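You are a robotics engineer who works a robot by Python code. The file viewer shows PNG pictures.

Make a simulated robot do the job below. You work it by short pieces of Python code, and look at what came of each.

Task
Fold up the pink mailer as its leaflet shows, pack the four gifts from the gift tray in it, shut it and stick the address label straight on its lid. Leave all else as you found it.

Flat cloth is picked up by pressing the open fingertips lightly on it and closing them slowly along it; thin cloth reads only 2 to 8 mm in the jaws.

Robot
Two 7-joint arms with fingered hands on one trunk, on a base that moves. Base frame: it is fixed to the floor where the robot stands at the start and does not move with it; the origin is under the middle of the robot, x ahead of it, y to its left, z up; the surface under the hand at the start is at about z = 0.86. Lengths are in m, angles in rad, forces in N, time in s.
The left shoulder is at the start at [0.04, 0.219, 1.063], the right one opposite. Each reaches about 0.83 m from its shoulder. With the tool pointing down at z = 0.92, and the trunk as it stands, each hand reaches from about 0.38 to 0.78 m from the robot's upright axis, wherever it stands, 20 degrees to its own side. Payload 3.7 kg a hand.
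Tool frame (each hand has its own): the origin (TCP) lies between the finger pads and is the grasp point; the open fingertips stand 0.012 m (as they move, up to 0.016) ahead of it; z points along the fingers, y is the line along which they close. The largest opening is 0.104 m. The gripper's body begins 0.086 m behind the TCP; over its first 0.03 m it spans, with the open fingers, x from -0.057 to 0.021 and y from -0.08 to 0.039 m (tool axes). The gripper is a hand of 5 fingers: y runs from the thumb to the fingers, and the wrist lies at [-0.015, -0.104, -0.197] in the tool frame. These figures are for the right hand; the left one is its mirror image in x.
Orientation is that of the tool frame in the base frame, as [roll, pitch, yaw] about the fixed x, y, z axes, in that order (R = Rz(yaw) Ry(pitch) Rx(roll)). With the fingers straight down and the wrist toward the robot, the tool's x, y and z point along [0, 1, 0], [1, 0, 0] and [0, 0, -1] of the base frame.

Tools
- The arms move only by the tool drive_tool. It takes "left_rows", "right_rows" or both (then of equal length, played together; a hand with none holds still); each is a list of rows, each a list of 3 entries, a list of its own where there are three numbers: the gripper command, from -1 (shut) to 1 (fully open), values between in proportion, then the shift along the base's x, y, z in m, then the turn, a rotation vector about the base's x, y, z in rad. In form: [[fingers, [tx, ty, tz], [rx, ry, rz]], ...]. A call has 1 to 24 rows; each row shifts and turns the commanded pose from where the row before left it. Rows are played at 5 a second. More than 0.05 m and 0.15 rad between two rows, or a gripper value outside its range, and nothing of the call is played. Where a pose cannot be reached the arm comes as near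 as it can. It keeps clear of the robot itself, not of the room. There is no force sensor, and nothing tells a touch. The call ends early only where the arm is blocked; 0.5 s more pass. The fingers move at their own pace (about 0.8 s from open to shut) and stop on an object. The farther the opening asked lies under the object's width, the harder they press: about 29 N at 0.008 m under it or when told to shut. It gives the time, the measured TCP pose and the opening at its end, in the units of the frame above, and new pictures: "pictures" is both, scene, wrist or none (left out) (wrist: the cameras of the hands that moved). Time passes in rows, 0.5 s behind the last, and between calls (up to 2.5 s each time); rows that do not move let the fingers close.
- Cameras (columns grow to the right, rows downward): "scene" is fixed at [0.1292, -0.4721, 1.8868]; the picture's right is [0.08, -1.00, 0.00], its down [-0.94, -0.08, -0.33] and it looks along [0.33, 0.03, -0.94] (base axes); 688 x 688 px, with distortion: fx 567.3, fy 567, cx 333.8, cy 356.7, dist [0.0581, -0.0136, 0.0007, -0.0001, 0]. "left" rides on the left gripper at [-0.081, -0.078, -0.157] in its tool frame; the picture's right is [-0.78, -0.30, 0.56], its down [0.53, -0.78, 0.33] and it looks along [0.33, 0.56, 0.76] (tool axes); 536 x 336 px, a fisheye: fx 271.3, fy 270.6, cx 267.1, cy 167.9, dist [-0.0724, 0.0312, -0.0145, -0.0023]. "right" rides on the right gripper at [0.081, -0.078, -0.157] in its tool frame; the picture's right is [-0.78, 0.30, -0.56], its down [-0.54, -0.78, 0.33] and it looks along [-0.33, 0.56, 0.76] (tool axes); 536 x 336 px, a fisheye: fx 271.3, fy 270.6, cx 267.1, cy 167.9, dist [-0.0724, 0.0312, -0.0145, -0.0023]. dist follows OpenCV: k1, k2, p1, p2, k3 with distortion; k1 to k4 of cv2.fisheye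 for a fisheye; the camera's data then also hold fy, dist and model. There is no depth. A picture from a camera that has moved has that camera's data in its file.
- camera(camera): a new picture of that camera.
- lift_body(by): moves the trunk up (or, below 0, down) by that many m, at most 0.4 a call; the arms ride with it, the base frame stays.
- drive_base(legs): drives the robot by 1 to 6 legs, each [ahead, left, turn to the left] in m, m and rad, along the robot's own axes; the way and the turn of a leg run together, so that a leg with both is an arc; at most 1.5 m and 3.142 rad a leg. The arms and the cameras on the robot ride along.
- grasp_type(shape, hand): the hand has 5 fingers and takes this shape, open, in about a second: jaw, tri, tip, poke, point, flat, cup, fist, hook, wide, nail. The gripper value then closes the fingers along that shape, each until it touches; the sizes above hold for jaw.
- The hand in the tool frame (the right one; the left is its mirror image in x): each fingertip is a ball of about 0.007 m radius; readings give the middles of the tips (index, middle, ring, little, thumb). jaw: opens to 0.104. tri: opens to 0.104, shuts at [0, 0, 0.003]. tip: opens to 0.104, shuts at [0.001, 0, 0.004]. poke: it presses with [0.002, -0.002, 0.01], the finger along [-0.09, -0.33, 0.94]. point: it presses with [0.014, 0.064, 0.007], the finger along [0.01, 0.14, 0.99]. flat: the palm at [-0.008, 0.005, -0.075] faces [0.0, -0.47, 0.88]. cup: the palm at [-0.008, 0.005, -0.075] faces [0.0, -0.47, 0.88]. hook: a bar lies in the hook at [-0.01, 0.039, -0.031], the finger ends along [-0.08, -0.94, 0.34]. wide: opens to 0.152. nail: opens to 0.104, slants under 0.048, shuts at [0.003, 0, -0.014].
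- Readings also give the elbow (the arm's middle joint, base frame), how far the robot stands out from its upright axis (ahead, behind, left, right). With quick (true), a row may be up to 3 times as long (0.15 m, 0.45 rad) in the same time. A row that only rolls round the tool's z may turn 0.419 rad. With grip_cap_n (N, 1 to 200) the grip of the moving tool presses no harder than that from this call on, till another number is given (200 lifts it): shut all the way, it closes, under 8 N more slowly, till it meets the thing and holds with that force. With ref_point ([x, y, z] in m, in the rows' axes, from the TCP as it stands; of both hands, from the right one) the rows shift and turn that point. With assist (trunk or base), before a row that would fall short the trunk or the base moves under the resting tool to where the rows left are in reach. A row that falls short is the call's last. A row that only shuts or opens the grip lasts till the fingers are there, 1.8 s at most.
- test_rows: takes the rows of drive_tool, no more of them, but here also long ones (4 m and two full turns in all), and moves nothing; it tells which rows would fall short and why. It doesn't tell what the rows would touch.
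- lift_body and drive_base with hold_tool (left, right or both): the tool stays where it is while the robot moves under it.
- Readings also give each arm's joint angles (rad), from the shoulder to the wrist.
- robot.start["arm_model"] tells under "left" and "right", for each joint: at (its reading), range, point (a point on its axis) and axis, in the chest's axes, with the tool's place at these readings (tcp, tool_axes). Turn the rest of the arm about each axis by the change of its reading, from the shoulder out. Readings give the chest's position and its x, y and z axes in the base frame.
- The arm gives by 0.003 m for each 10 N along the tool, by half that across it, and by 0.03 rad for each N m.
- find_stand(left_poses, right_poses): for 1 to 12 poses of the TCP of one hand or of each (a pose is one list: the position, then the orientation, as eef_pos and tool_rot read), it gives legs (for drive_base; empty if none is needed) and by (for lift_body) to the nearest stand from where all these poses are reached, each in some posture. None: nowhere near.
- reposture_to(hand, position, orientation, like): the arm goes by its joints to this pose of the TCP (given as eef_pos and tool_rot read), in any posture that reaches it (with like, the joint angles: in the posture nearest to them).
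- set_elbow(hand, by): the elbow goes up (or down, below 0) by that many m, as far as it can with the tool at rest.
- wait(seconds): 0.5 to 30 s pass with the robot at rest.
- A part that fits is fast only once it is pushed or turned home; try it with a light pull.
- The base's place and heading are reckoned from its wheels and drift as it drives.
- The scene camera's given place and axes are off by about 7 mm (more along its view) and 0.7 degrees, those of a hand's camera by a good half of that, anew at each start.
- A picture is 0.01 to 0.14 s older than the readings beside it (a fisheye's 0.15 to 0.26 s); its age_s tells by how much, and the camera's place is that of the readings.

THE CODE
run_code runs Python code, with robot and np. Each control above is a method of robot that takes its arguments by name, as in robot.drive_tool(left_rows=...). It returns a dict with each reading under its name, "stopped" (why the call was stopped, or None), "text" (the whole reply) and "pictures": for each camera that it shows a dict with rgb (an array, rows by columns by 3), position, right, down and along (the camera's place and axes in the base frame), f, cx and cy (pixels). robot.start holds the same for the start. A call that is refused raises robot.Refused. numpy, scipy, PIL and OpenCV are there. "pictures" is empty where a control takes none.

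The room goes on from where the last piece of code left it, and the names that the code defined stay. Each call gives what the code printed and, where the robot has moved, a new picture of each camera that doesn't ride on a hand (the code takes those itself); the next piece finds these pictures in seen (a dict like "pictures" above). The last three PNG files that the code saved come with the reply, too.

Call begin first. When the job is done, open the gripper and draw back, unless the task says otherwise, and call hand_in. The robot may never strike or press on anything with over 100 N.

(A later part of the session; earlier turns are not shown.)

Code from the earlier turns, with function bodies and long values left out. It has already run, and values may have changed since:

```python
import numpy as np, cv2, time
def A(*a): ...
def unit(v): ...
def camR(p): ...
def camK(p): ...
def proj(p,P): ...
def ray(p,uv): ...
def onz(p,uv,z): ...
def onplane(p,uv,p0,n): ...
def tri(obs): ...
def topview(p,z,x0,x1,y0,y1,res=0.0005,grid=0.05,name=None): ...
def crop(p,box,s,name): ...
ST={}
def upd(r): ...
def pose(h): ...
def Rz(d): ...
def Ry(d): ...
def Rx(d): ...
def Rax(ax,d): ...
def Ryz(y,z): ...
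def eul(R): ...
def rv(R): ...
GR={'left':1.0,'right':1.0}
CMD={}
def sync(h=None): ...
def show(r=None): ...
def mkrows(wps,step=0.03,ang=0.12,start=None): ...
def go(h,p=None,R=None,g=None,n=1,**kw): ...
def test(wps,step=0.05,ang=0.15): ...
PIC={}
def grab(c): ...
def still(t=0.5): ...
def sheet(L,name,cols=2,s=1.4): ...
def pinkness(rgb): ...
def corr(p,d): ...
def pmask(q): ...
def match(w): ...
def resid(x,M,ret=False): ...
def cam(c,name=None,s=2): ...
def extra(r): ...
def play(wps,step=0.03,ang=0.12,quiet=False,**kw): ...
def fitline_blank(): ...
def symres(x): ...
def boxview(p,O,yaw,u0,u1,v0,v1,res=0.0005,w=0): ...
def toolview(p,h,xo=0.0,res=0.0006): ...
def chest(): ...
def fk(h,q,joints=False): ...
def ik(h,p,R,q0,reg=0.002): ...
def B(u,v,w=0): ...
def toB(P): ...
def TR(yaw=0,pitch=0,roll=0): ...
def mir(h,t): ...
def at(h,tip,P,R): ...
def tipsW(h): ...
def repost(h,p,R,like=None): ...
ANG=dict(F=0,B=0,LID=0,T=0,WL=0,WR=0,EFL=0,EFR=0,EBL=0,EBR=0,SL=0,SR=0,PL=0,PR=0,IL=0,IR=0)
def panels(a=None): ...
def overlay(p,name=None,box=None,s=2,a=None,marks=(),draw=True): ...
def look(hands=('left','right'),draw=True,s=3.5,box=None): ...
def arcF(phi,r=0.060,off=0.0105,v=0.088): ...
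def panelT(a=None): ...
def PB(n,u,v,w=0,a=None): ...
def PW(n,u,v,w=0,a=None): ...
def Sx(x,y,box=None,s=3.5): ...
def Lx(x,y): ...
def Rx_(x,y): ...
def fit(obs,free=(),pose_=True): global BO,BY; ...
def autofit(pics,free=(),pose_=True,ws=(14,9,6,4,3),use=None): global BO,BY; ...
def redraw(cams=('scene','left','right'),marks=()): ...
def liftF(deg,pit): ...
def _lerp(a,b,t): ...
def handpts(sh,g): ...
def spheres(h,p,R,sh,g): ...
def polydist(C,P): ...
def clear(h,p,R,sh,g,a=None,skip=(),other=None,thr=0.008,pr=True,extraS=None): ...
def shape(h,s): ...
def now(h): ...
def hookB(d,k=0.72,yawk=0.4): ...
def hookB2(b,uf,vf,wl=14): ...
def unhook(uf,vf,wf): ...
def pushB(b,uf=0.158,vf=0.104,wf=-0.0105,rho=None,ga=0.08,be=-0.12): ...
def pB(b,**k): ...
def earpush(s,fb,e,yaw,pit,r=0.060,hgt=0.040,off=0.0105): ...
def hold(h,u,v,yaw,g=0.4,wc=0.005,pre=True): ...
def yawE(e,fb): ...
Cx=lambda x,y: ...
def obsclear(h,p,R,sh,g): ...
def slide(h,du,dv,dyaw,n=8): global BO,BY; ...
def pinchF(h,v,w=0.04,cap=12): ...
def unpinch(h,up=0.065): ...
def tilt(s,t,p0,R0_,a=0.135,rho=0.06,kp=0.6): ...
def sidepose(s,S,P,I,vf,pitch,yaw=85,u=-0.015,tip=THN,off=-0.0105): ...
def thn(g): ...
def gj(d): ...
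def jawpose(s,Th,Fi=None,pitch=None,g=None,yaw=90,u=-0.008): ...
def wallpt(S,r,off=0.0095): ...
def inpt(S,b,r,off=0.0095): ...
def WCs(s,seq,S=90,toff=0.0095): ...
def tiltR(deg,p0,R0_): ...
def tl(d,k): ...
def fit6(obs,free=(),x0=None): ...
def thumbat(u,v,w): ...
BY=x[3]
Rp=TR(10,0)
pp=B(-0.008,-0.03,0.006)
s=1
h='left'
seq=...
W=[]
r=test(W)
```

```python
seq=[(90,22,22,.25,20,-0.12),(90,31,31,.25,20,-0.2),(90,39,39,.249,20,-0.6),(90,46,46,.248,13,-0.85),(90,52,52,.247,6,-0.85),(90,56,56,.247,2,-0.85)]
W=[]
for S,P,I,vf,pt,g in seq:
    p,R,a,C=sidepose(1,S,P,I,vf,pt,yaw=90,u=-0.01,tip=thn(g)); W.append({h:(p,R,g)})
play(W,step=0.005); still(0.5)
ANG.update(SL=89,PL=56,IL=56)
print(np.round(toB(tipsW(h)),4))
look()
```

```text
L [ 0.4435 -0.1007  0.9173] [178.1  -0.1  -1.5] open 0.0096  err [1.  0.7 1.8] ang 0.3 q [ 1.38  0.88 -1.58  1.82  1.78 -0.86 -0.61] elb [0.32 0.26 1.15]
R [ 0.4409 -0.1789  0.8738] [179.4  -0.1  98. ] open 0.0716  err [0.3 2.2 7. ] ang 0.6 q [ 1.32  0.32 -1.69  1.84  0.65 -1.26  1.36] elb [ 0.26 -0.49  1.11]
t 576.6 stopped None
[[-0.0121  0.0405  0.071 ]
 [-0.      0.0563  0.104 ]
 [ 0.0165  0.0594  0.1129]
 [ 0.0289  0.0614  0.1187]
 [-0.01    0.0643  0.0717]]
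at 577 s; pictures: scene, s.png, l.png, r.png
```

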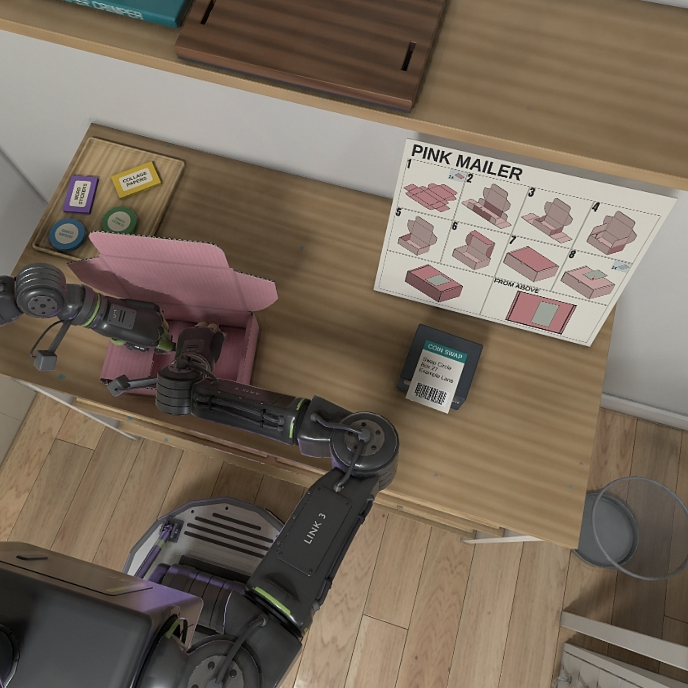

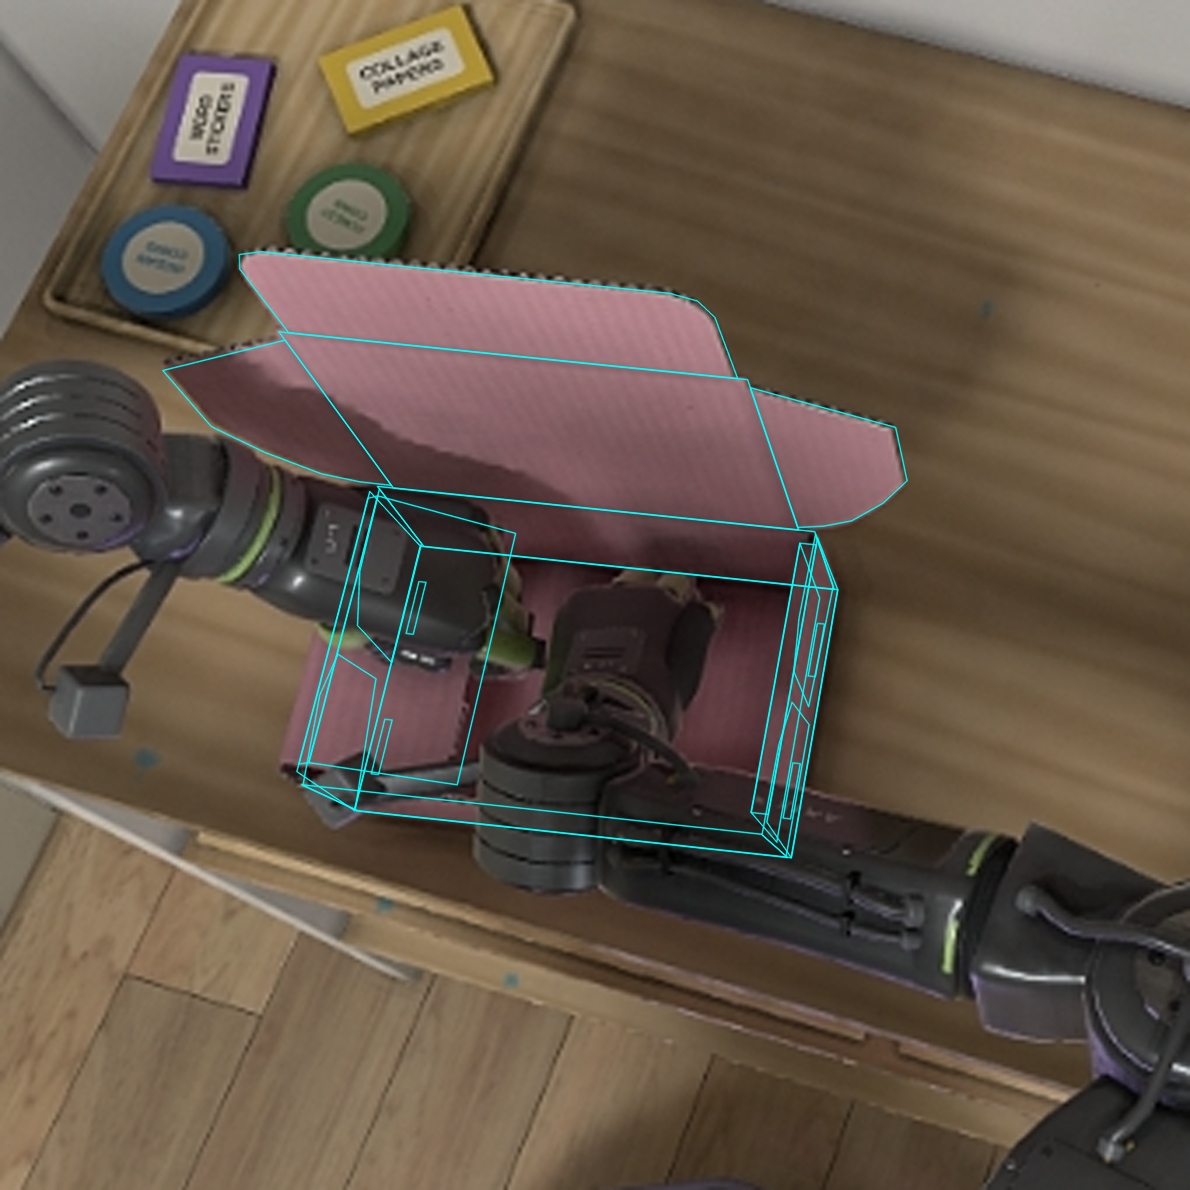

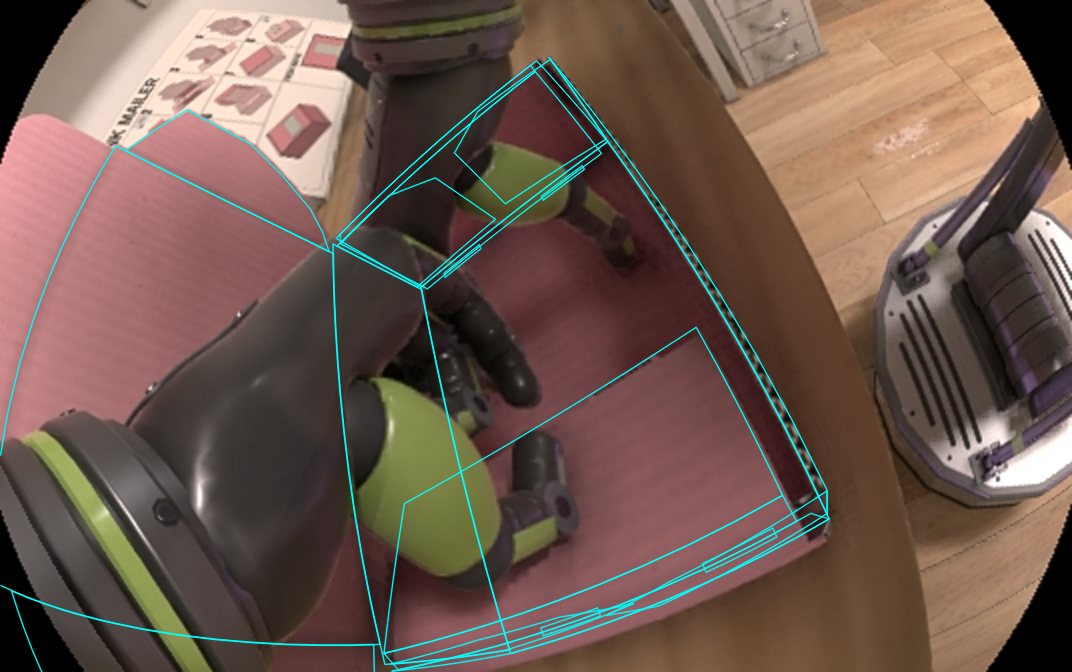

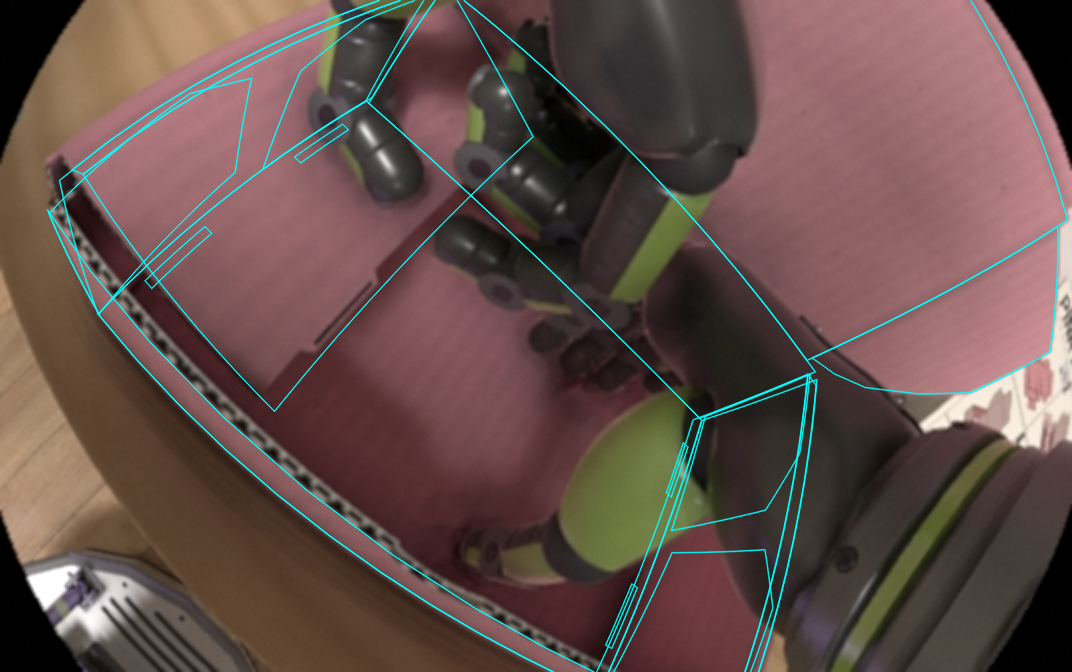

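```python
W2=[]
for S,P,I,vf,pt,g in [(83,50,50,.25,8,-0.85),(75,42,42,.252,16,-0.6),(65,36,36,.256,22,-0.2),(55,31,31,.26,24,-0.12),(47,28,28,.264,24,-0.12)]:
    p,R,a,C=sidepose(1,S,P,I,vf,pt,yaw=88,u=-0.01,tip=thn(g))
    print((S,P,I),np.round(C,4),end=' '); clear(h,p,R,'nail',g,a,other=now('right'),thr=0.008)
    W2.append({h:(p,R,g)})
W2.append({h:(p+Rz(BY)@A(0,0.015,0.03),R,g)}); W2.append({h:(p+Rz(BY)@A(0,0.035,0.06),R,g)})
play(W2,step=0.012)
shape(h,'jaw'); sync(h)
ANG.update(SL=47,PL=29,IL=29)
look()
```

```text
(83, 50, 50) [-0.01    0.0702  0.0866]    [(0.7, 't2', 'IL'), (1.1, 't3', 'IL'), (4.8, 'i3', 'IL')]
(75, 42, 42) [-0.01    0.0878  0.1068]    [(0.9, 't3', 'IL'), (6.2, 't2', 'IL')]
(65, 36, 36) [-0.01    0.1131  0.1207]    [(0.8, 't3', 'IL')]
(55, 31, 31) [-0.01    0.1424  0.127 ]    [(0.7, 't3', 'IL')]
(47, 28, 28) [-0.01    0.1658  0.1268]    [(0.6, 't3', 'IL')]
L [0.4458 0.0161 1.0441] [156.   -0.1   0.1] open 0.0432  err [-1.5  1.8 -1.9] ang 0.1 q [ 1.23  1.32 -1.19  1.81  2.42 -1.03 -1.14] elb [0.22 0.36 1.17]
R [ 0.44   -0.1784  0.8752] [179.6  -0.4  98. ] open 0.0683  err [-0.6  2.7  8.4] ang 0.6 q [ 1.32  0.32 -1.69  1.84  0.64 -1.25  1.36] elb [ 0.25 -0.49  1.11]
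t 581.6 stopped None
at 583 s; pictures: scene, s.png, l.png, r.png
```

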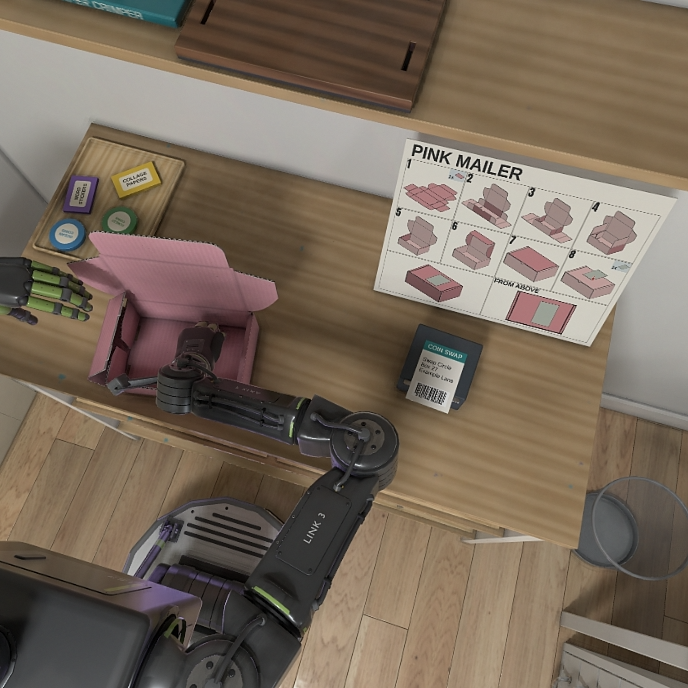

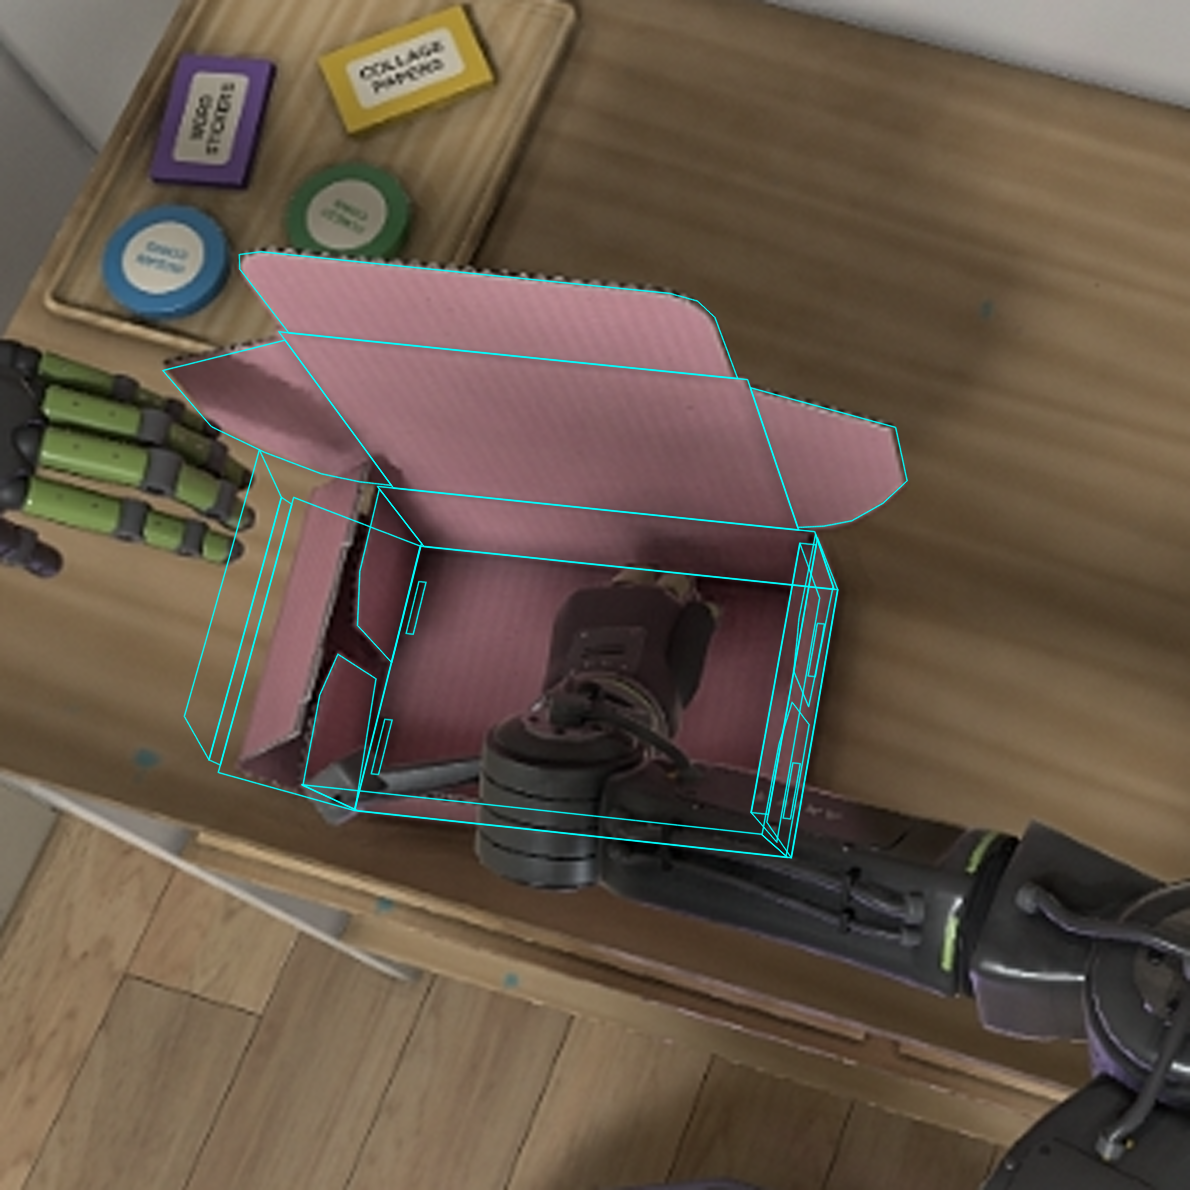

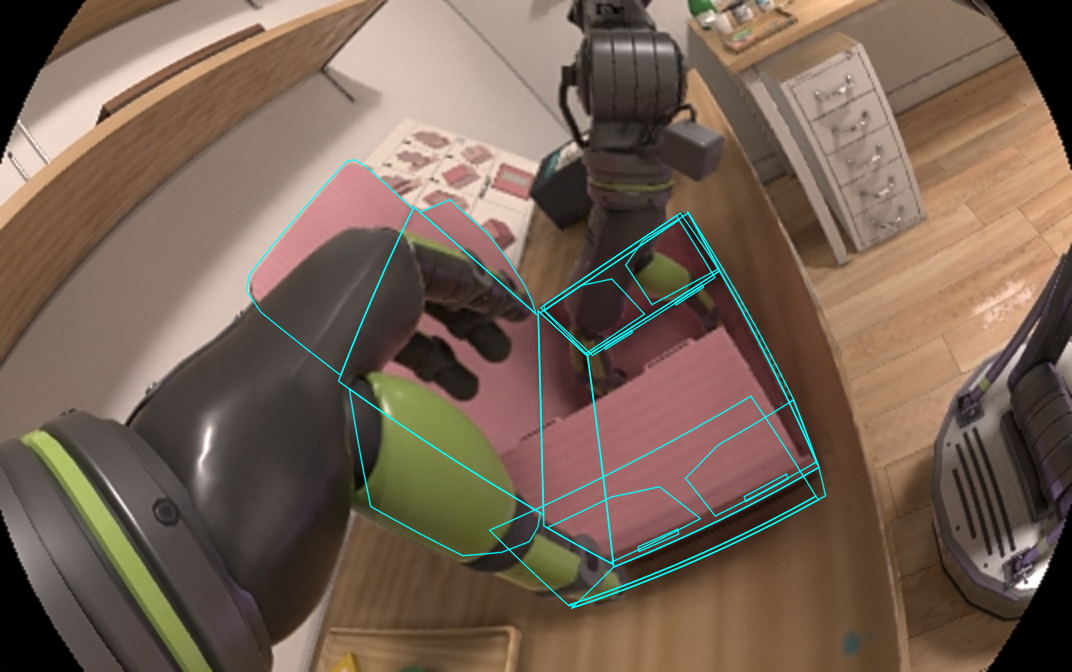

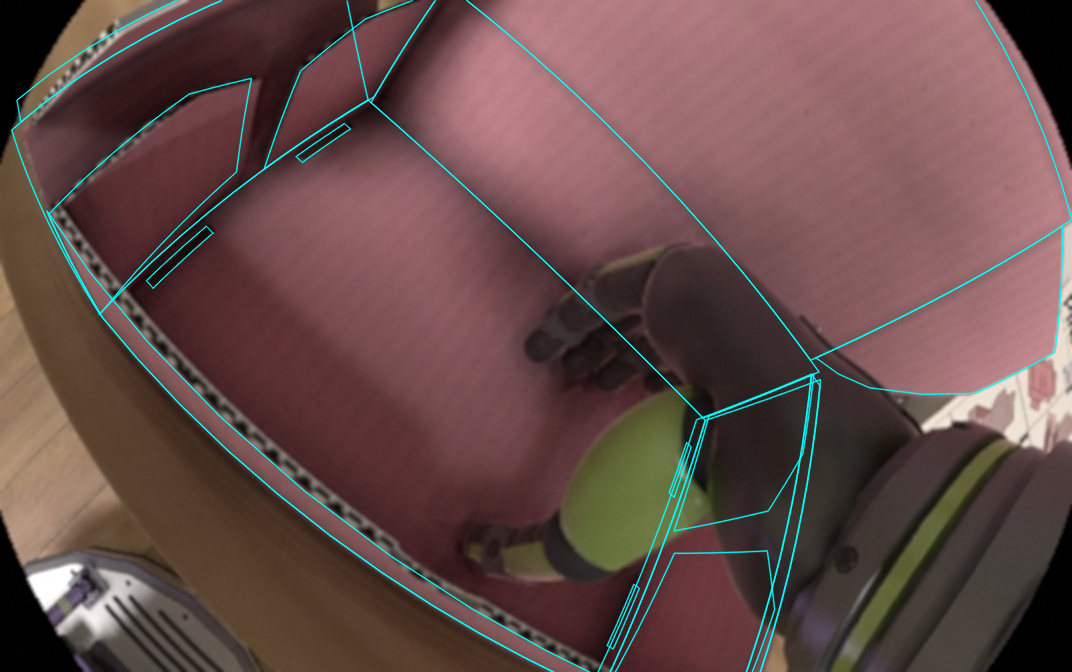

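```python
ANG.update(SL=60,PL=37,IL=37)
obs=[(Sx(301,733),'IL',(-.070,.270)),(Lx(724,325),'IL',(-.070,.270)),(Sx(240,768),'SL',(-.077,.191)),(Sx(368,463),'IL',(.070,.270)),(Lx(806,470),'IL',(-.073,.1996))]
fit(obs,['SL','PL','IL'],pose_=False)
b=ANG['PL']+ANG['IL']; ANG.update(PL=b/2,IL=b/2)
p,R,g,pt=jawpose(s,wallpt(ANG['SL'],0.056,0.021),pitch=44,g=1)
WA=[]
for d in (0.10,0.06,0.03,0):
    q=p-R[:,2]*d; print('app',d,np.round(toB(q),3),end=''); clear(h,q,R,'jaw',1,other=now('right'),thr=0.012); WA.append({h:(q,R,1)})
WB=[]
for S,pt,off in((66,45,0.011),(77,46,0.0095),(89,48,0.0095)):
    p,R,g,_=jawpose(s,wallpt(S,0.057,off),pitch=pt,g=1); WB.append({h:(p,R,g)}); clear(h,p,R,'jaw',1,{'SL':S},other=now('right'),thr=0.012)
r=test(WA+WB)
redraw(('scene','left'))
```

```text
BO [ 0.4499 -0.1521  0.8608] BY -1.80 {'SL': 63.2, 'PL': 27.7, 'IL': 45.8} res [0.9 2.6 0.5 1.8 9. ]
app 0.1 [-0.008  0.191  0.156]   []
app 0.06 [-0.008  0.163  0.127]   []
app 0.03 [-0.008  0.142  0.106]   []
app 0 [-0.008  0.121  0.084]   [(3.7, 'i2', 'IL'), (5.6, 'i3', 'IL'), (7.1, 'l3', 'IL'), (8.5, 'r2', 'IL'), (8.7, 'r3', 'IL'), (9.7, 't2', 'PL'), (9.7, 't2', 'SL')]
   [(1.9, 't2', 'PL'), (1.9, 't2', 'SL'), (2.0, 't3', 'SL'), (2.4, 't3', 'PL'), (5.9, 't2', 'IL'), (6.4, 't3', 'IL')]
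   [(1.5, 't3', 'SL'), (3.9, 't3', 'PL'), (4.4, 't2', 'PL'), (4.4, 't2', 'SL'), (8.9, 't2', 'IL'), (9.4, 't3', 'IL')]
   [(0.9, 't3', 'EFL'), (1.6, 't3', 'SL'), (6.6, 't3', 'PL'), (8.8, 't2', 'PL'), (8.8, 't2', 'SL')]
every row is in reach
left fingertips at the last pose, as now bent (base frame): [[0.44, -0.102, 1.005], [0.457, -0.104, 1.005], [0.475, -0.1, 1.005], [0.49, -0.086, 1.014], [0.448, -0.024, 0.919]]
at 583 s; pictures: scene, s.png, l.png
```

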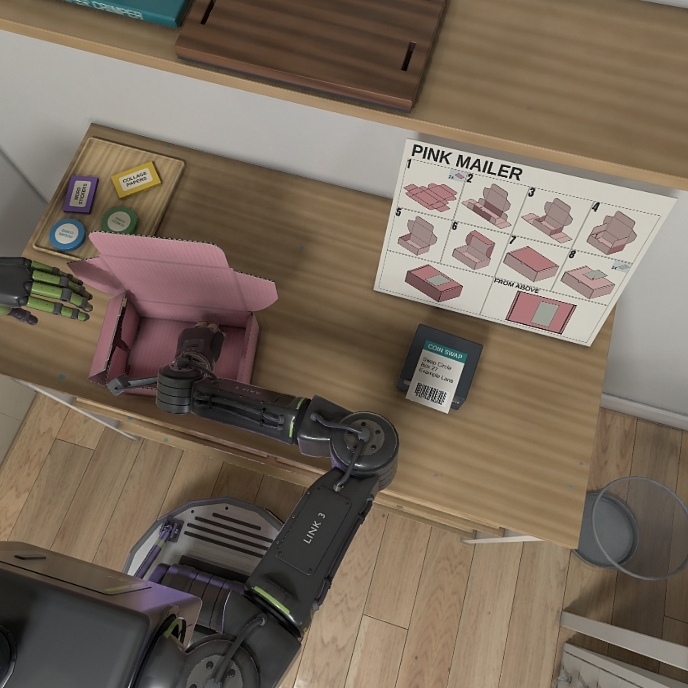

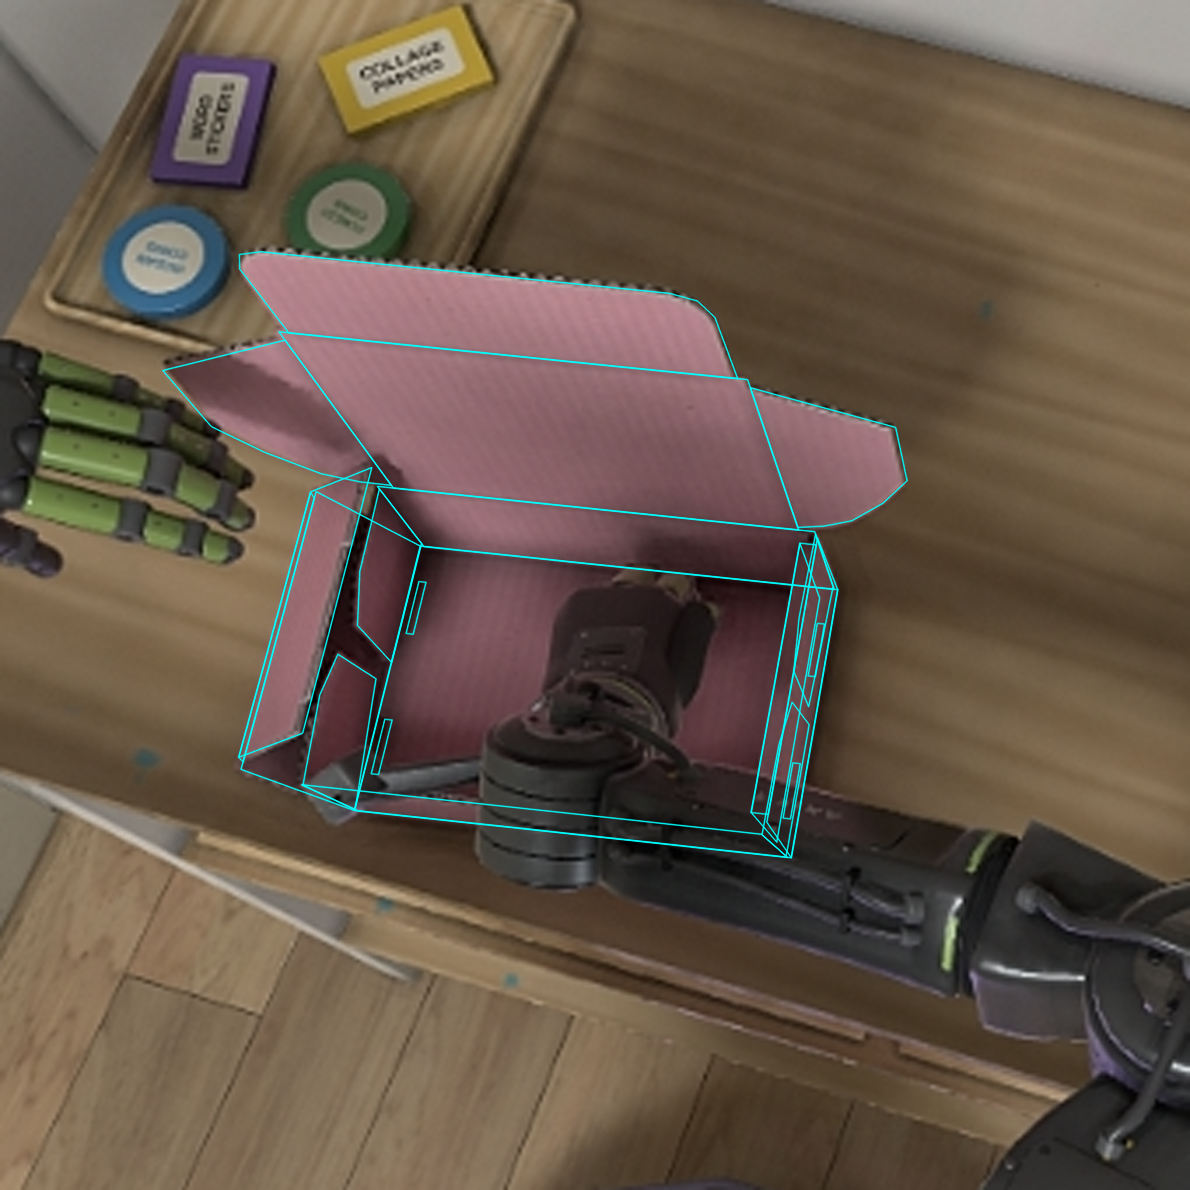

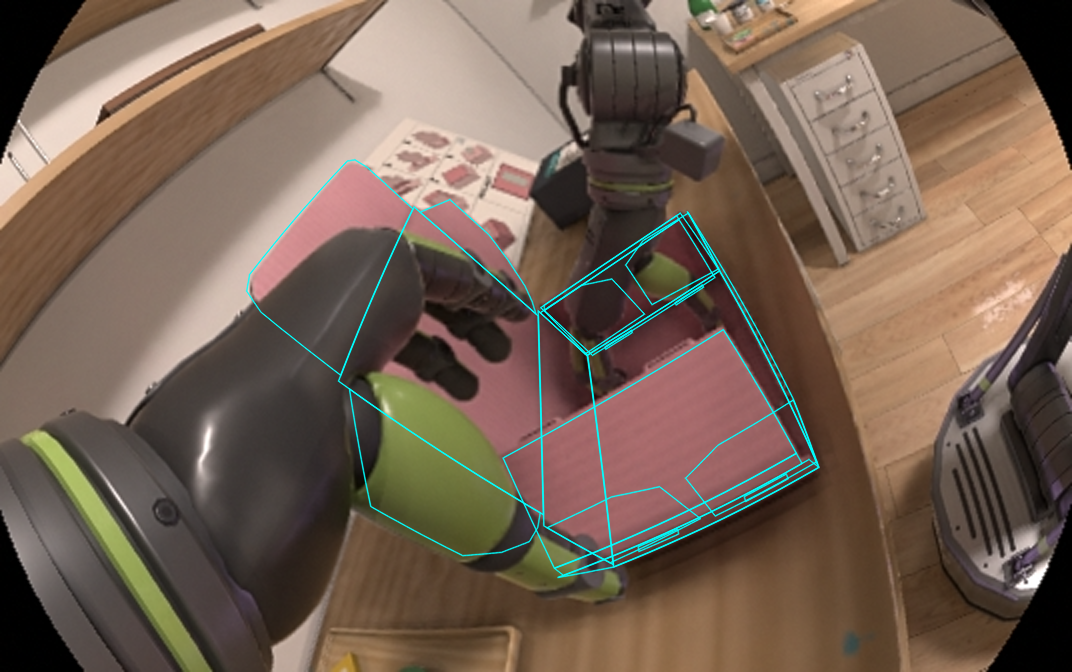

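```python
p,R,g,pt=jawpose(s,wallpt(ANG['SL'],0.057,0.021),pitch=50,g=1)
WA=[]
for d in (0.10,0.06,0.03,0):
    q=p-R[:,2]*d; print('app',d,np.round(toB(q),3),end=''); clear(h,q,R,'jaw',1,other=now('right'),thr=0.012); WA.append({h:(q,R,1),'step':0.015})
WB=[]
for S,pt,off in((66,50,0.011),(77,49,0.0095),(89,48,0.0095)):
    p,R,g,_=jawpose(s,wallpt(S,0.057,off),pitch=pt,g=1); WB.append({h:(p,R,g),'step':0.007})
p,R,g,_=jawpose(s,wallpt(89.5,0.057),pitch=46,g=0.3); WB.append({h:(p,R,g),'n':8})
r=test(WA+WB)
if 'every row' in r['text']:
    play(WA+WB); ANG.update(SL=89); print(np.round(toB(tipsW(h)),4)); look()
```

```text
app 0.1 [-0.008  0.203  0.153]   []
app 0.06 [-0.008  0.172  0.127]   []
app 0.03 [-0.008  0.149  0.108]   []
app 0 [-0.008  0.126  0.089]   [(5.7, 'i3', 'IL'), (6.9, 'm3', 'IL'), (7.5, 'r3', 'IL'), (7.9, 'i2', 'IL')]
every row is in reach
left fingertips at the last pose, as now bent (base frame): [[0.441, -0.093, 0.989], [0.458, -0.095, 0.989], [0.475, -0.091, 0.989], [0.49, -0.077, 0.999], [0.448, -0.012, 0.906]]
L [ 0.4478 -0.0501  0.951 ] [133.7   0.1  -1.4] open 0.078  err [2.7 0.3 1.5] ang 0.5 q [ 0.39  0.9  -0.47  1.64  2.37 -1.07 -1.45] elb [0.21 0.3  1.01]
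R [ 0.44   -0.1784  0.8752] [179.6  -0.4  98. ] open 0.0684  err [-0.6  2.7  8.4] ang 0.6 q [ 1.32  0.32 -1.69  1.84  0.64 -1.25  1.36] elb [ 0.26 -0.49  1.11]
t 589.1 stopped None
[[-0.011   0.07    0.1177]
 [ 0.0058  0.0676  0.121 ]
 [ 0.0221  0.0729  0.1205]
 [ 0.0377  0.0813  0.1309]
 [-0.0057  0.1297  0.0554]]
at 589 s; pictures: scene, s.png, l.png, r.png
```

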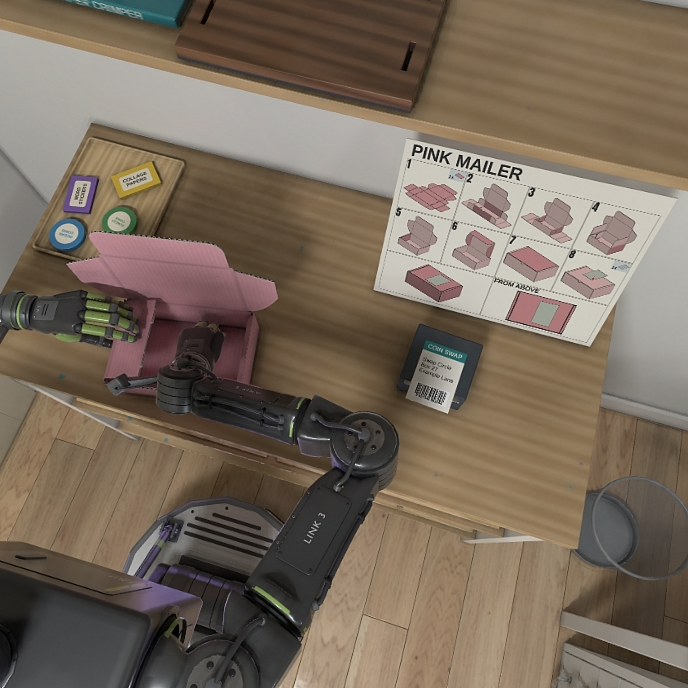

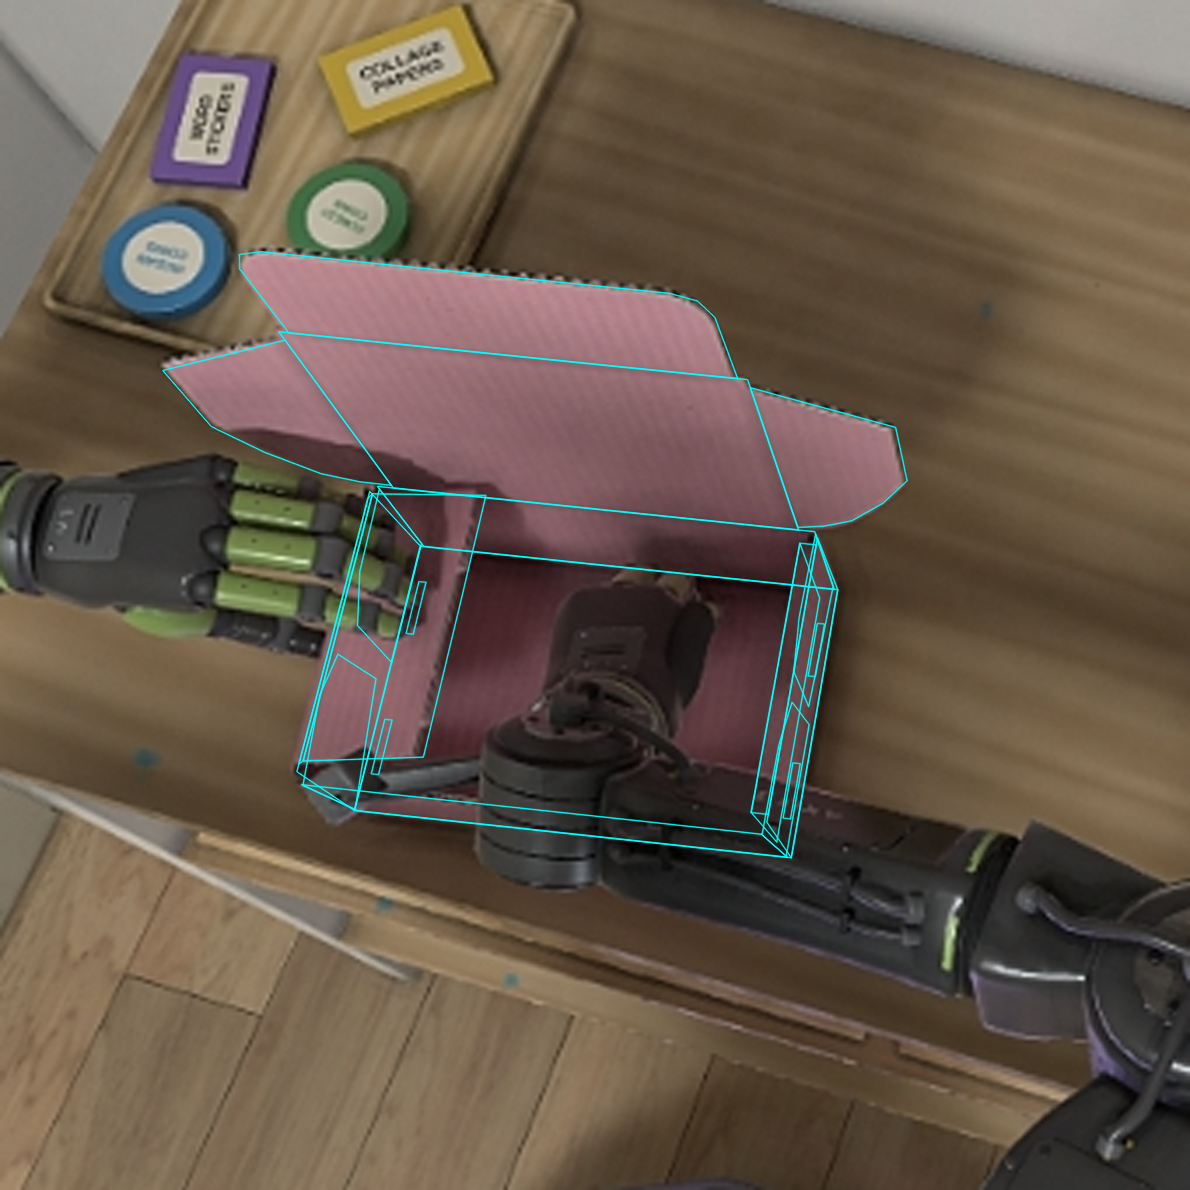

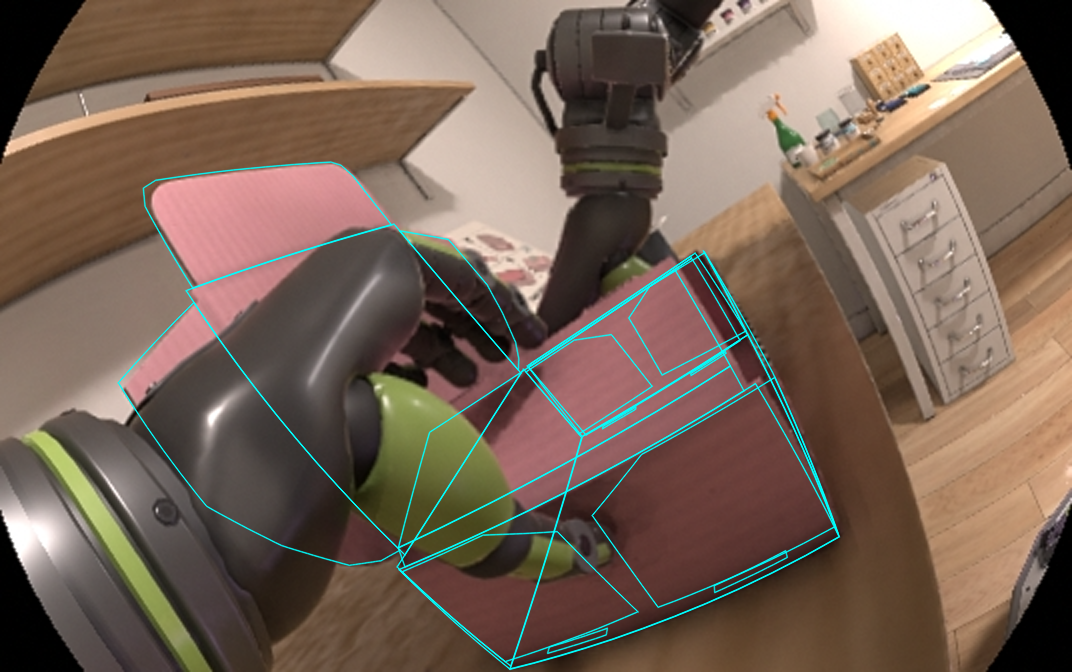

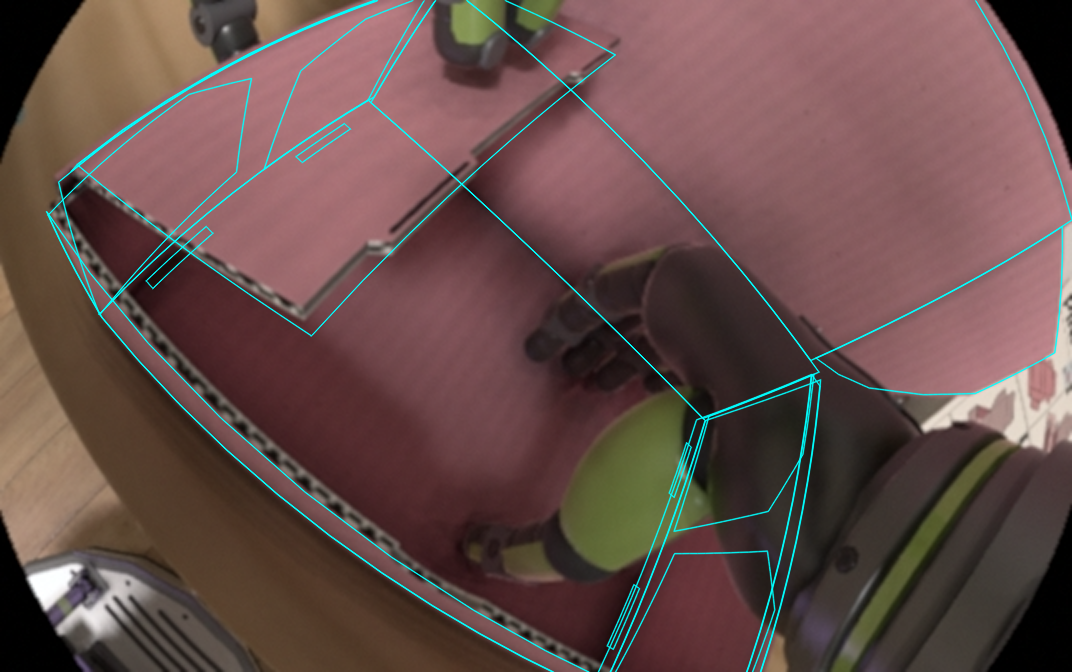

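```python
play(WCs(s,((75,.054,.054),(95,.053,.047),(115,.052,.041),(130,.051,.038),(142,.049,.036),(152,.047,.035),(161,.044,.035)),toff=0.0095),step=0.005,ang=0.06); still(0.5)
ANG.update(SL=90,PL=80,IL=80)
print(np.round(toB(tipsW(h)),4))
look()
```

```text
L [ 0.4483 -0.0434  0.8987] [179.   -0.1  -1.7] open 0.0261  err [ 3.   1.6 -0.6] ang 0.3 q [ 0.85  0.92 -0.92  1.81  1.6  -1.18 -0.73] elb [0.28 0.28 1.07]
R [ 0.44   -0.1783  0.8752] [179.6  -0.3  98. ] open 0.0685  err [-0.6  2.8  8.4] ang 0.5 q [ 1.32  0.32 -1.69  1.84  0.64 -1.25  1.36] elb [ 0.26 -0.49  1.11]
t 596.1 stopped None
[[-0.0119  0.0879  0.0371]
 [ 0.0048  0.0868  0.0378]
 [ 0.0223  0.0883  0.0409]
 [ 0.0377  0.0894  0.0526]
 [-0.0067  0.127   0.0369]]
at 597 s; pictures: scene, s.png, l.png, r.png
```

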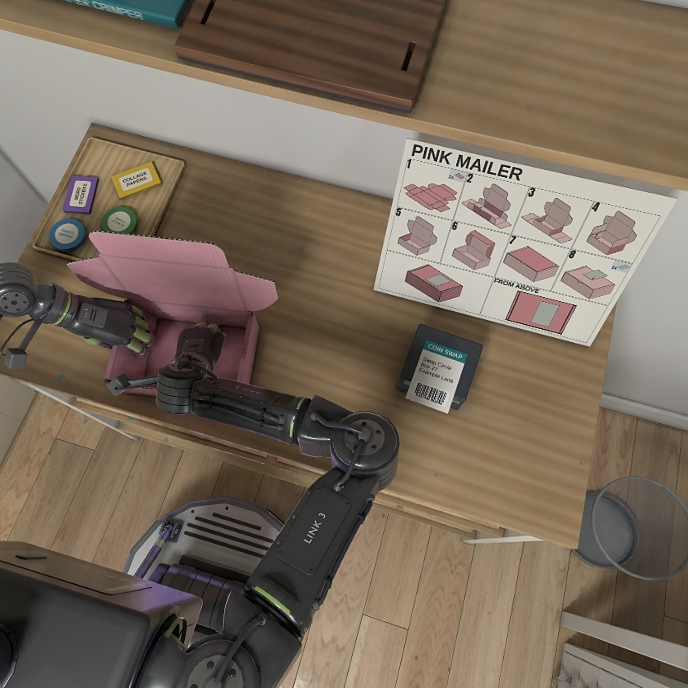

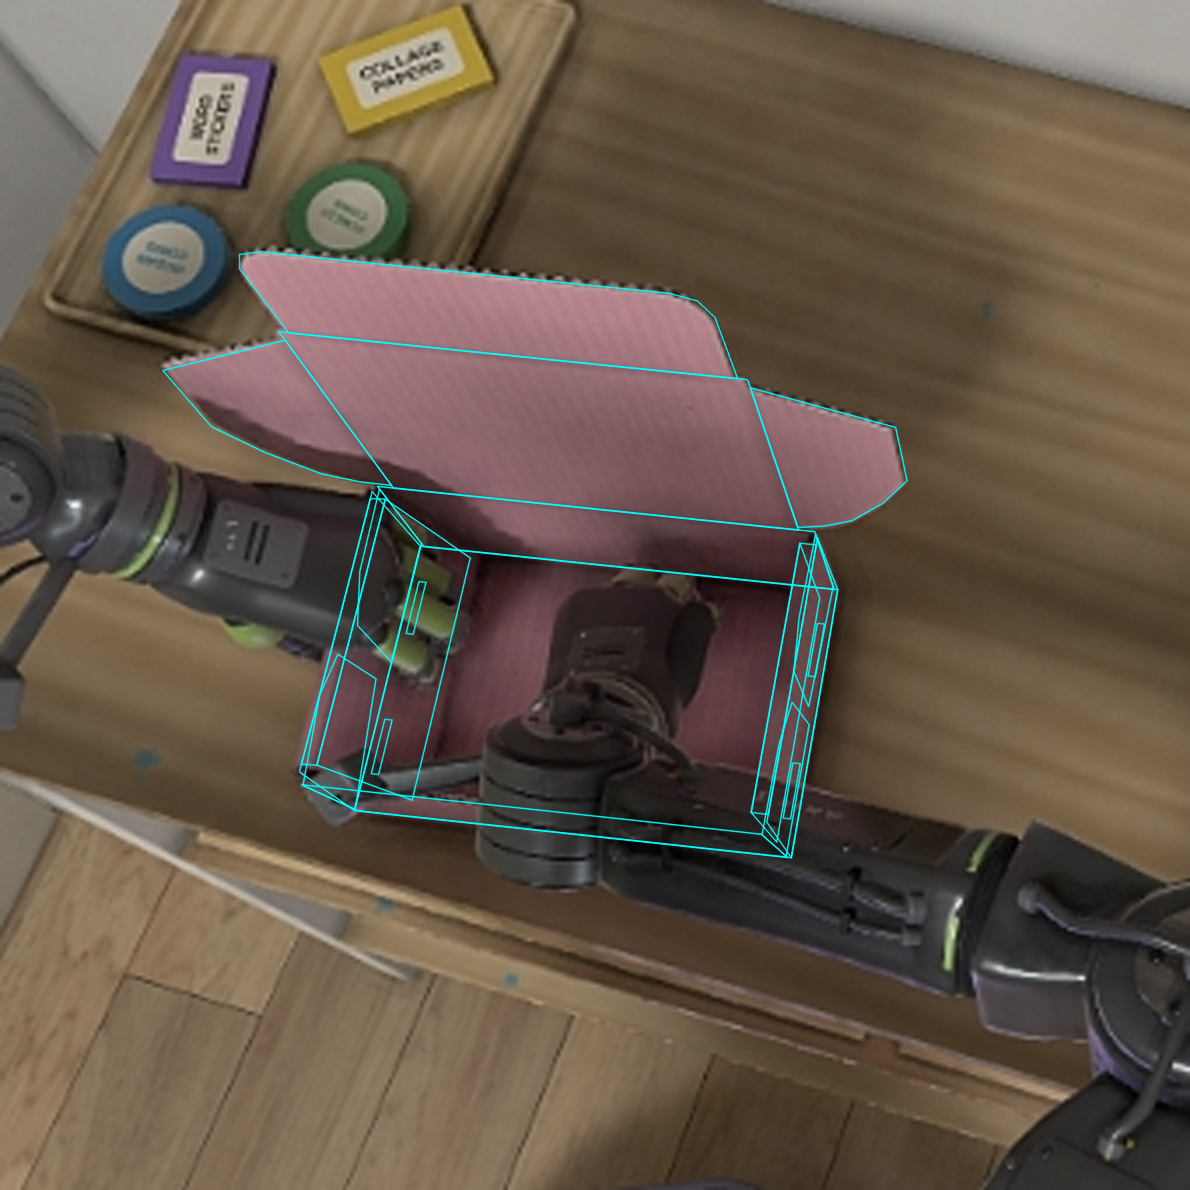

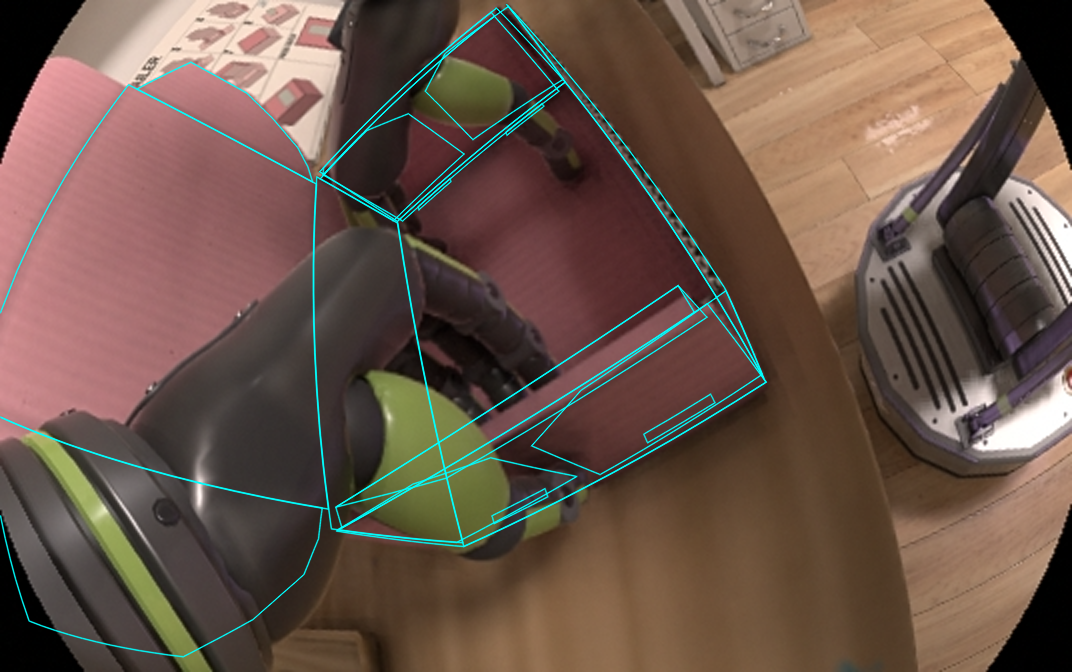

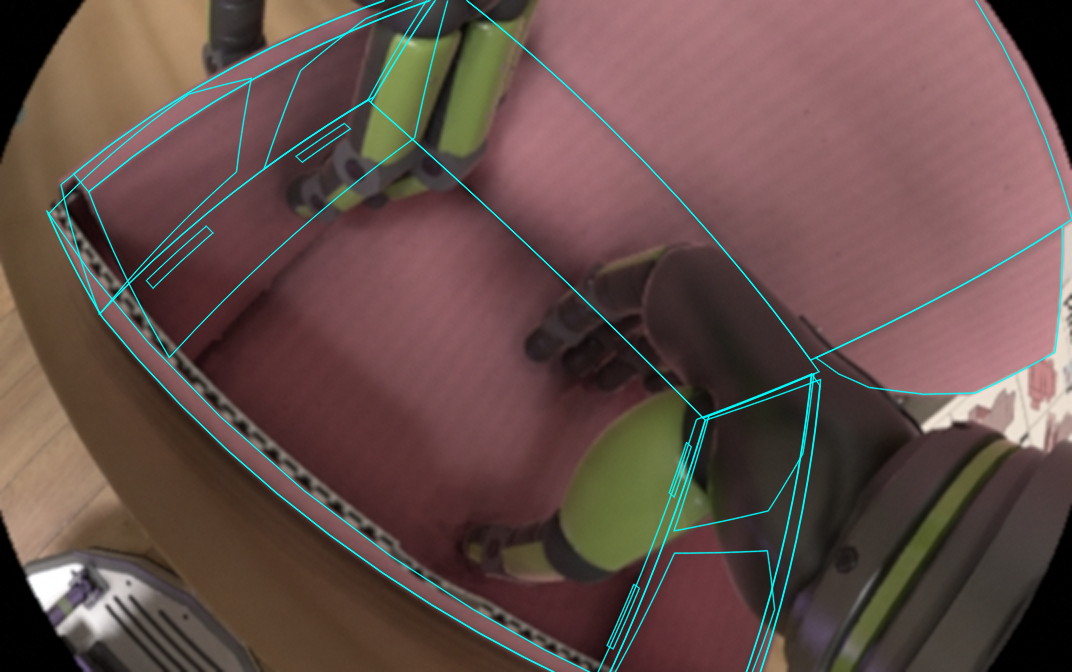

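```python
print(toB(CMD[h][0]),GR)
for g,wt in((-0.62,0.036),(-0.72,0.037),(-0.82,0.039),(-1,0.040)):
    p,R,_,_=jawpose(s,(0.1272,wt),pitch=0,g=max(g,-0.83)); go(h,p,R,g,n=3,quiet=True)
    print(g,np.round(toB(pose(h)[0]),4),np.round((pose(h)[0]-CMD[h][0])*1000,1),ST['left_opening'])
still(0.5)
ANG.update(SL=90,PL=90,IL=90)
print(np.round(toB(tipsW(h)),4),ST['left_opening'])
look(('right',),draw=False)
overlay(PIC['right'],'rz.png',(0,0,200,200),5,draw=True)
```

```text
[-0.008   0.1069  0.0385] {'left': -0.4942404431991476, 'right': 0.4}
-0.62 [-0.0054  0.1094  0.0399] [ 2.5 -0.5  0.9] 0.0206
-0.72 [-0.0058  0.1124  0.0395] [ 2.2 -0.1 -0.5] 0.0183
-0.82 [-0.0066  0.1127  0.0398] [ 1.4 -2.3 -2.2] 0.0153
-1 [-0.0062  0.1153  0.0414] [ 1.8  0.  -1.6] 0.0097
[[-0.0148  0.1057  0.0395]
 [ 0.0059  0.1045  0.0399]
 [ 0.0221  0.1034  0.0434]
 [ 0.0363  0.1054  0.0544]
 [-0.0063  0.1241  0.0403]] 0.0078
at 602 s; pictures: scene, s.png, r.png, rz.png
```

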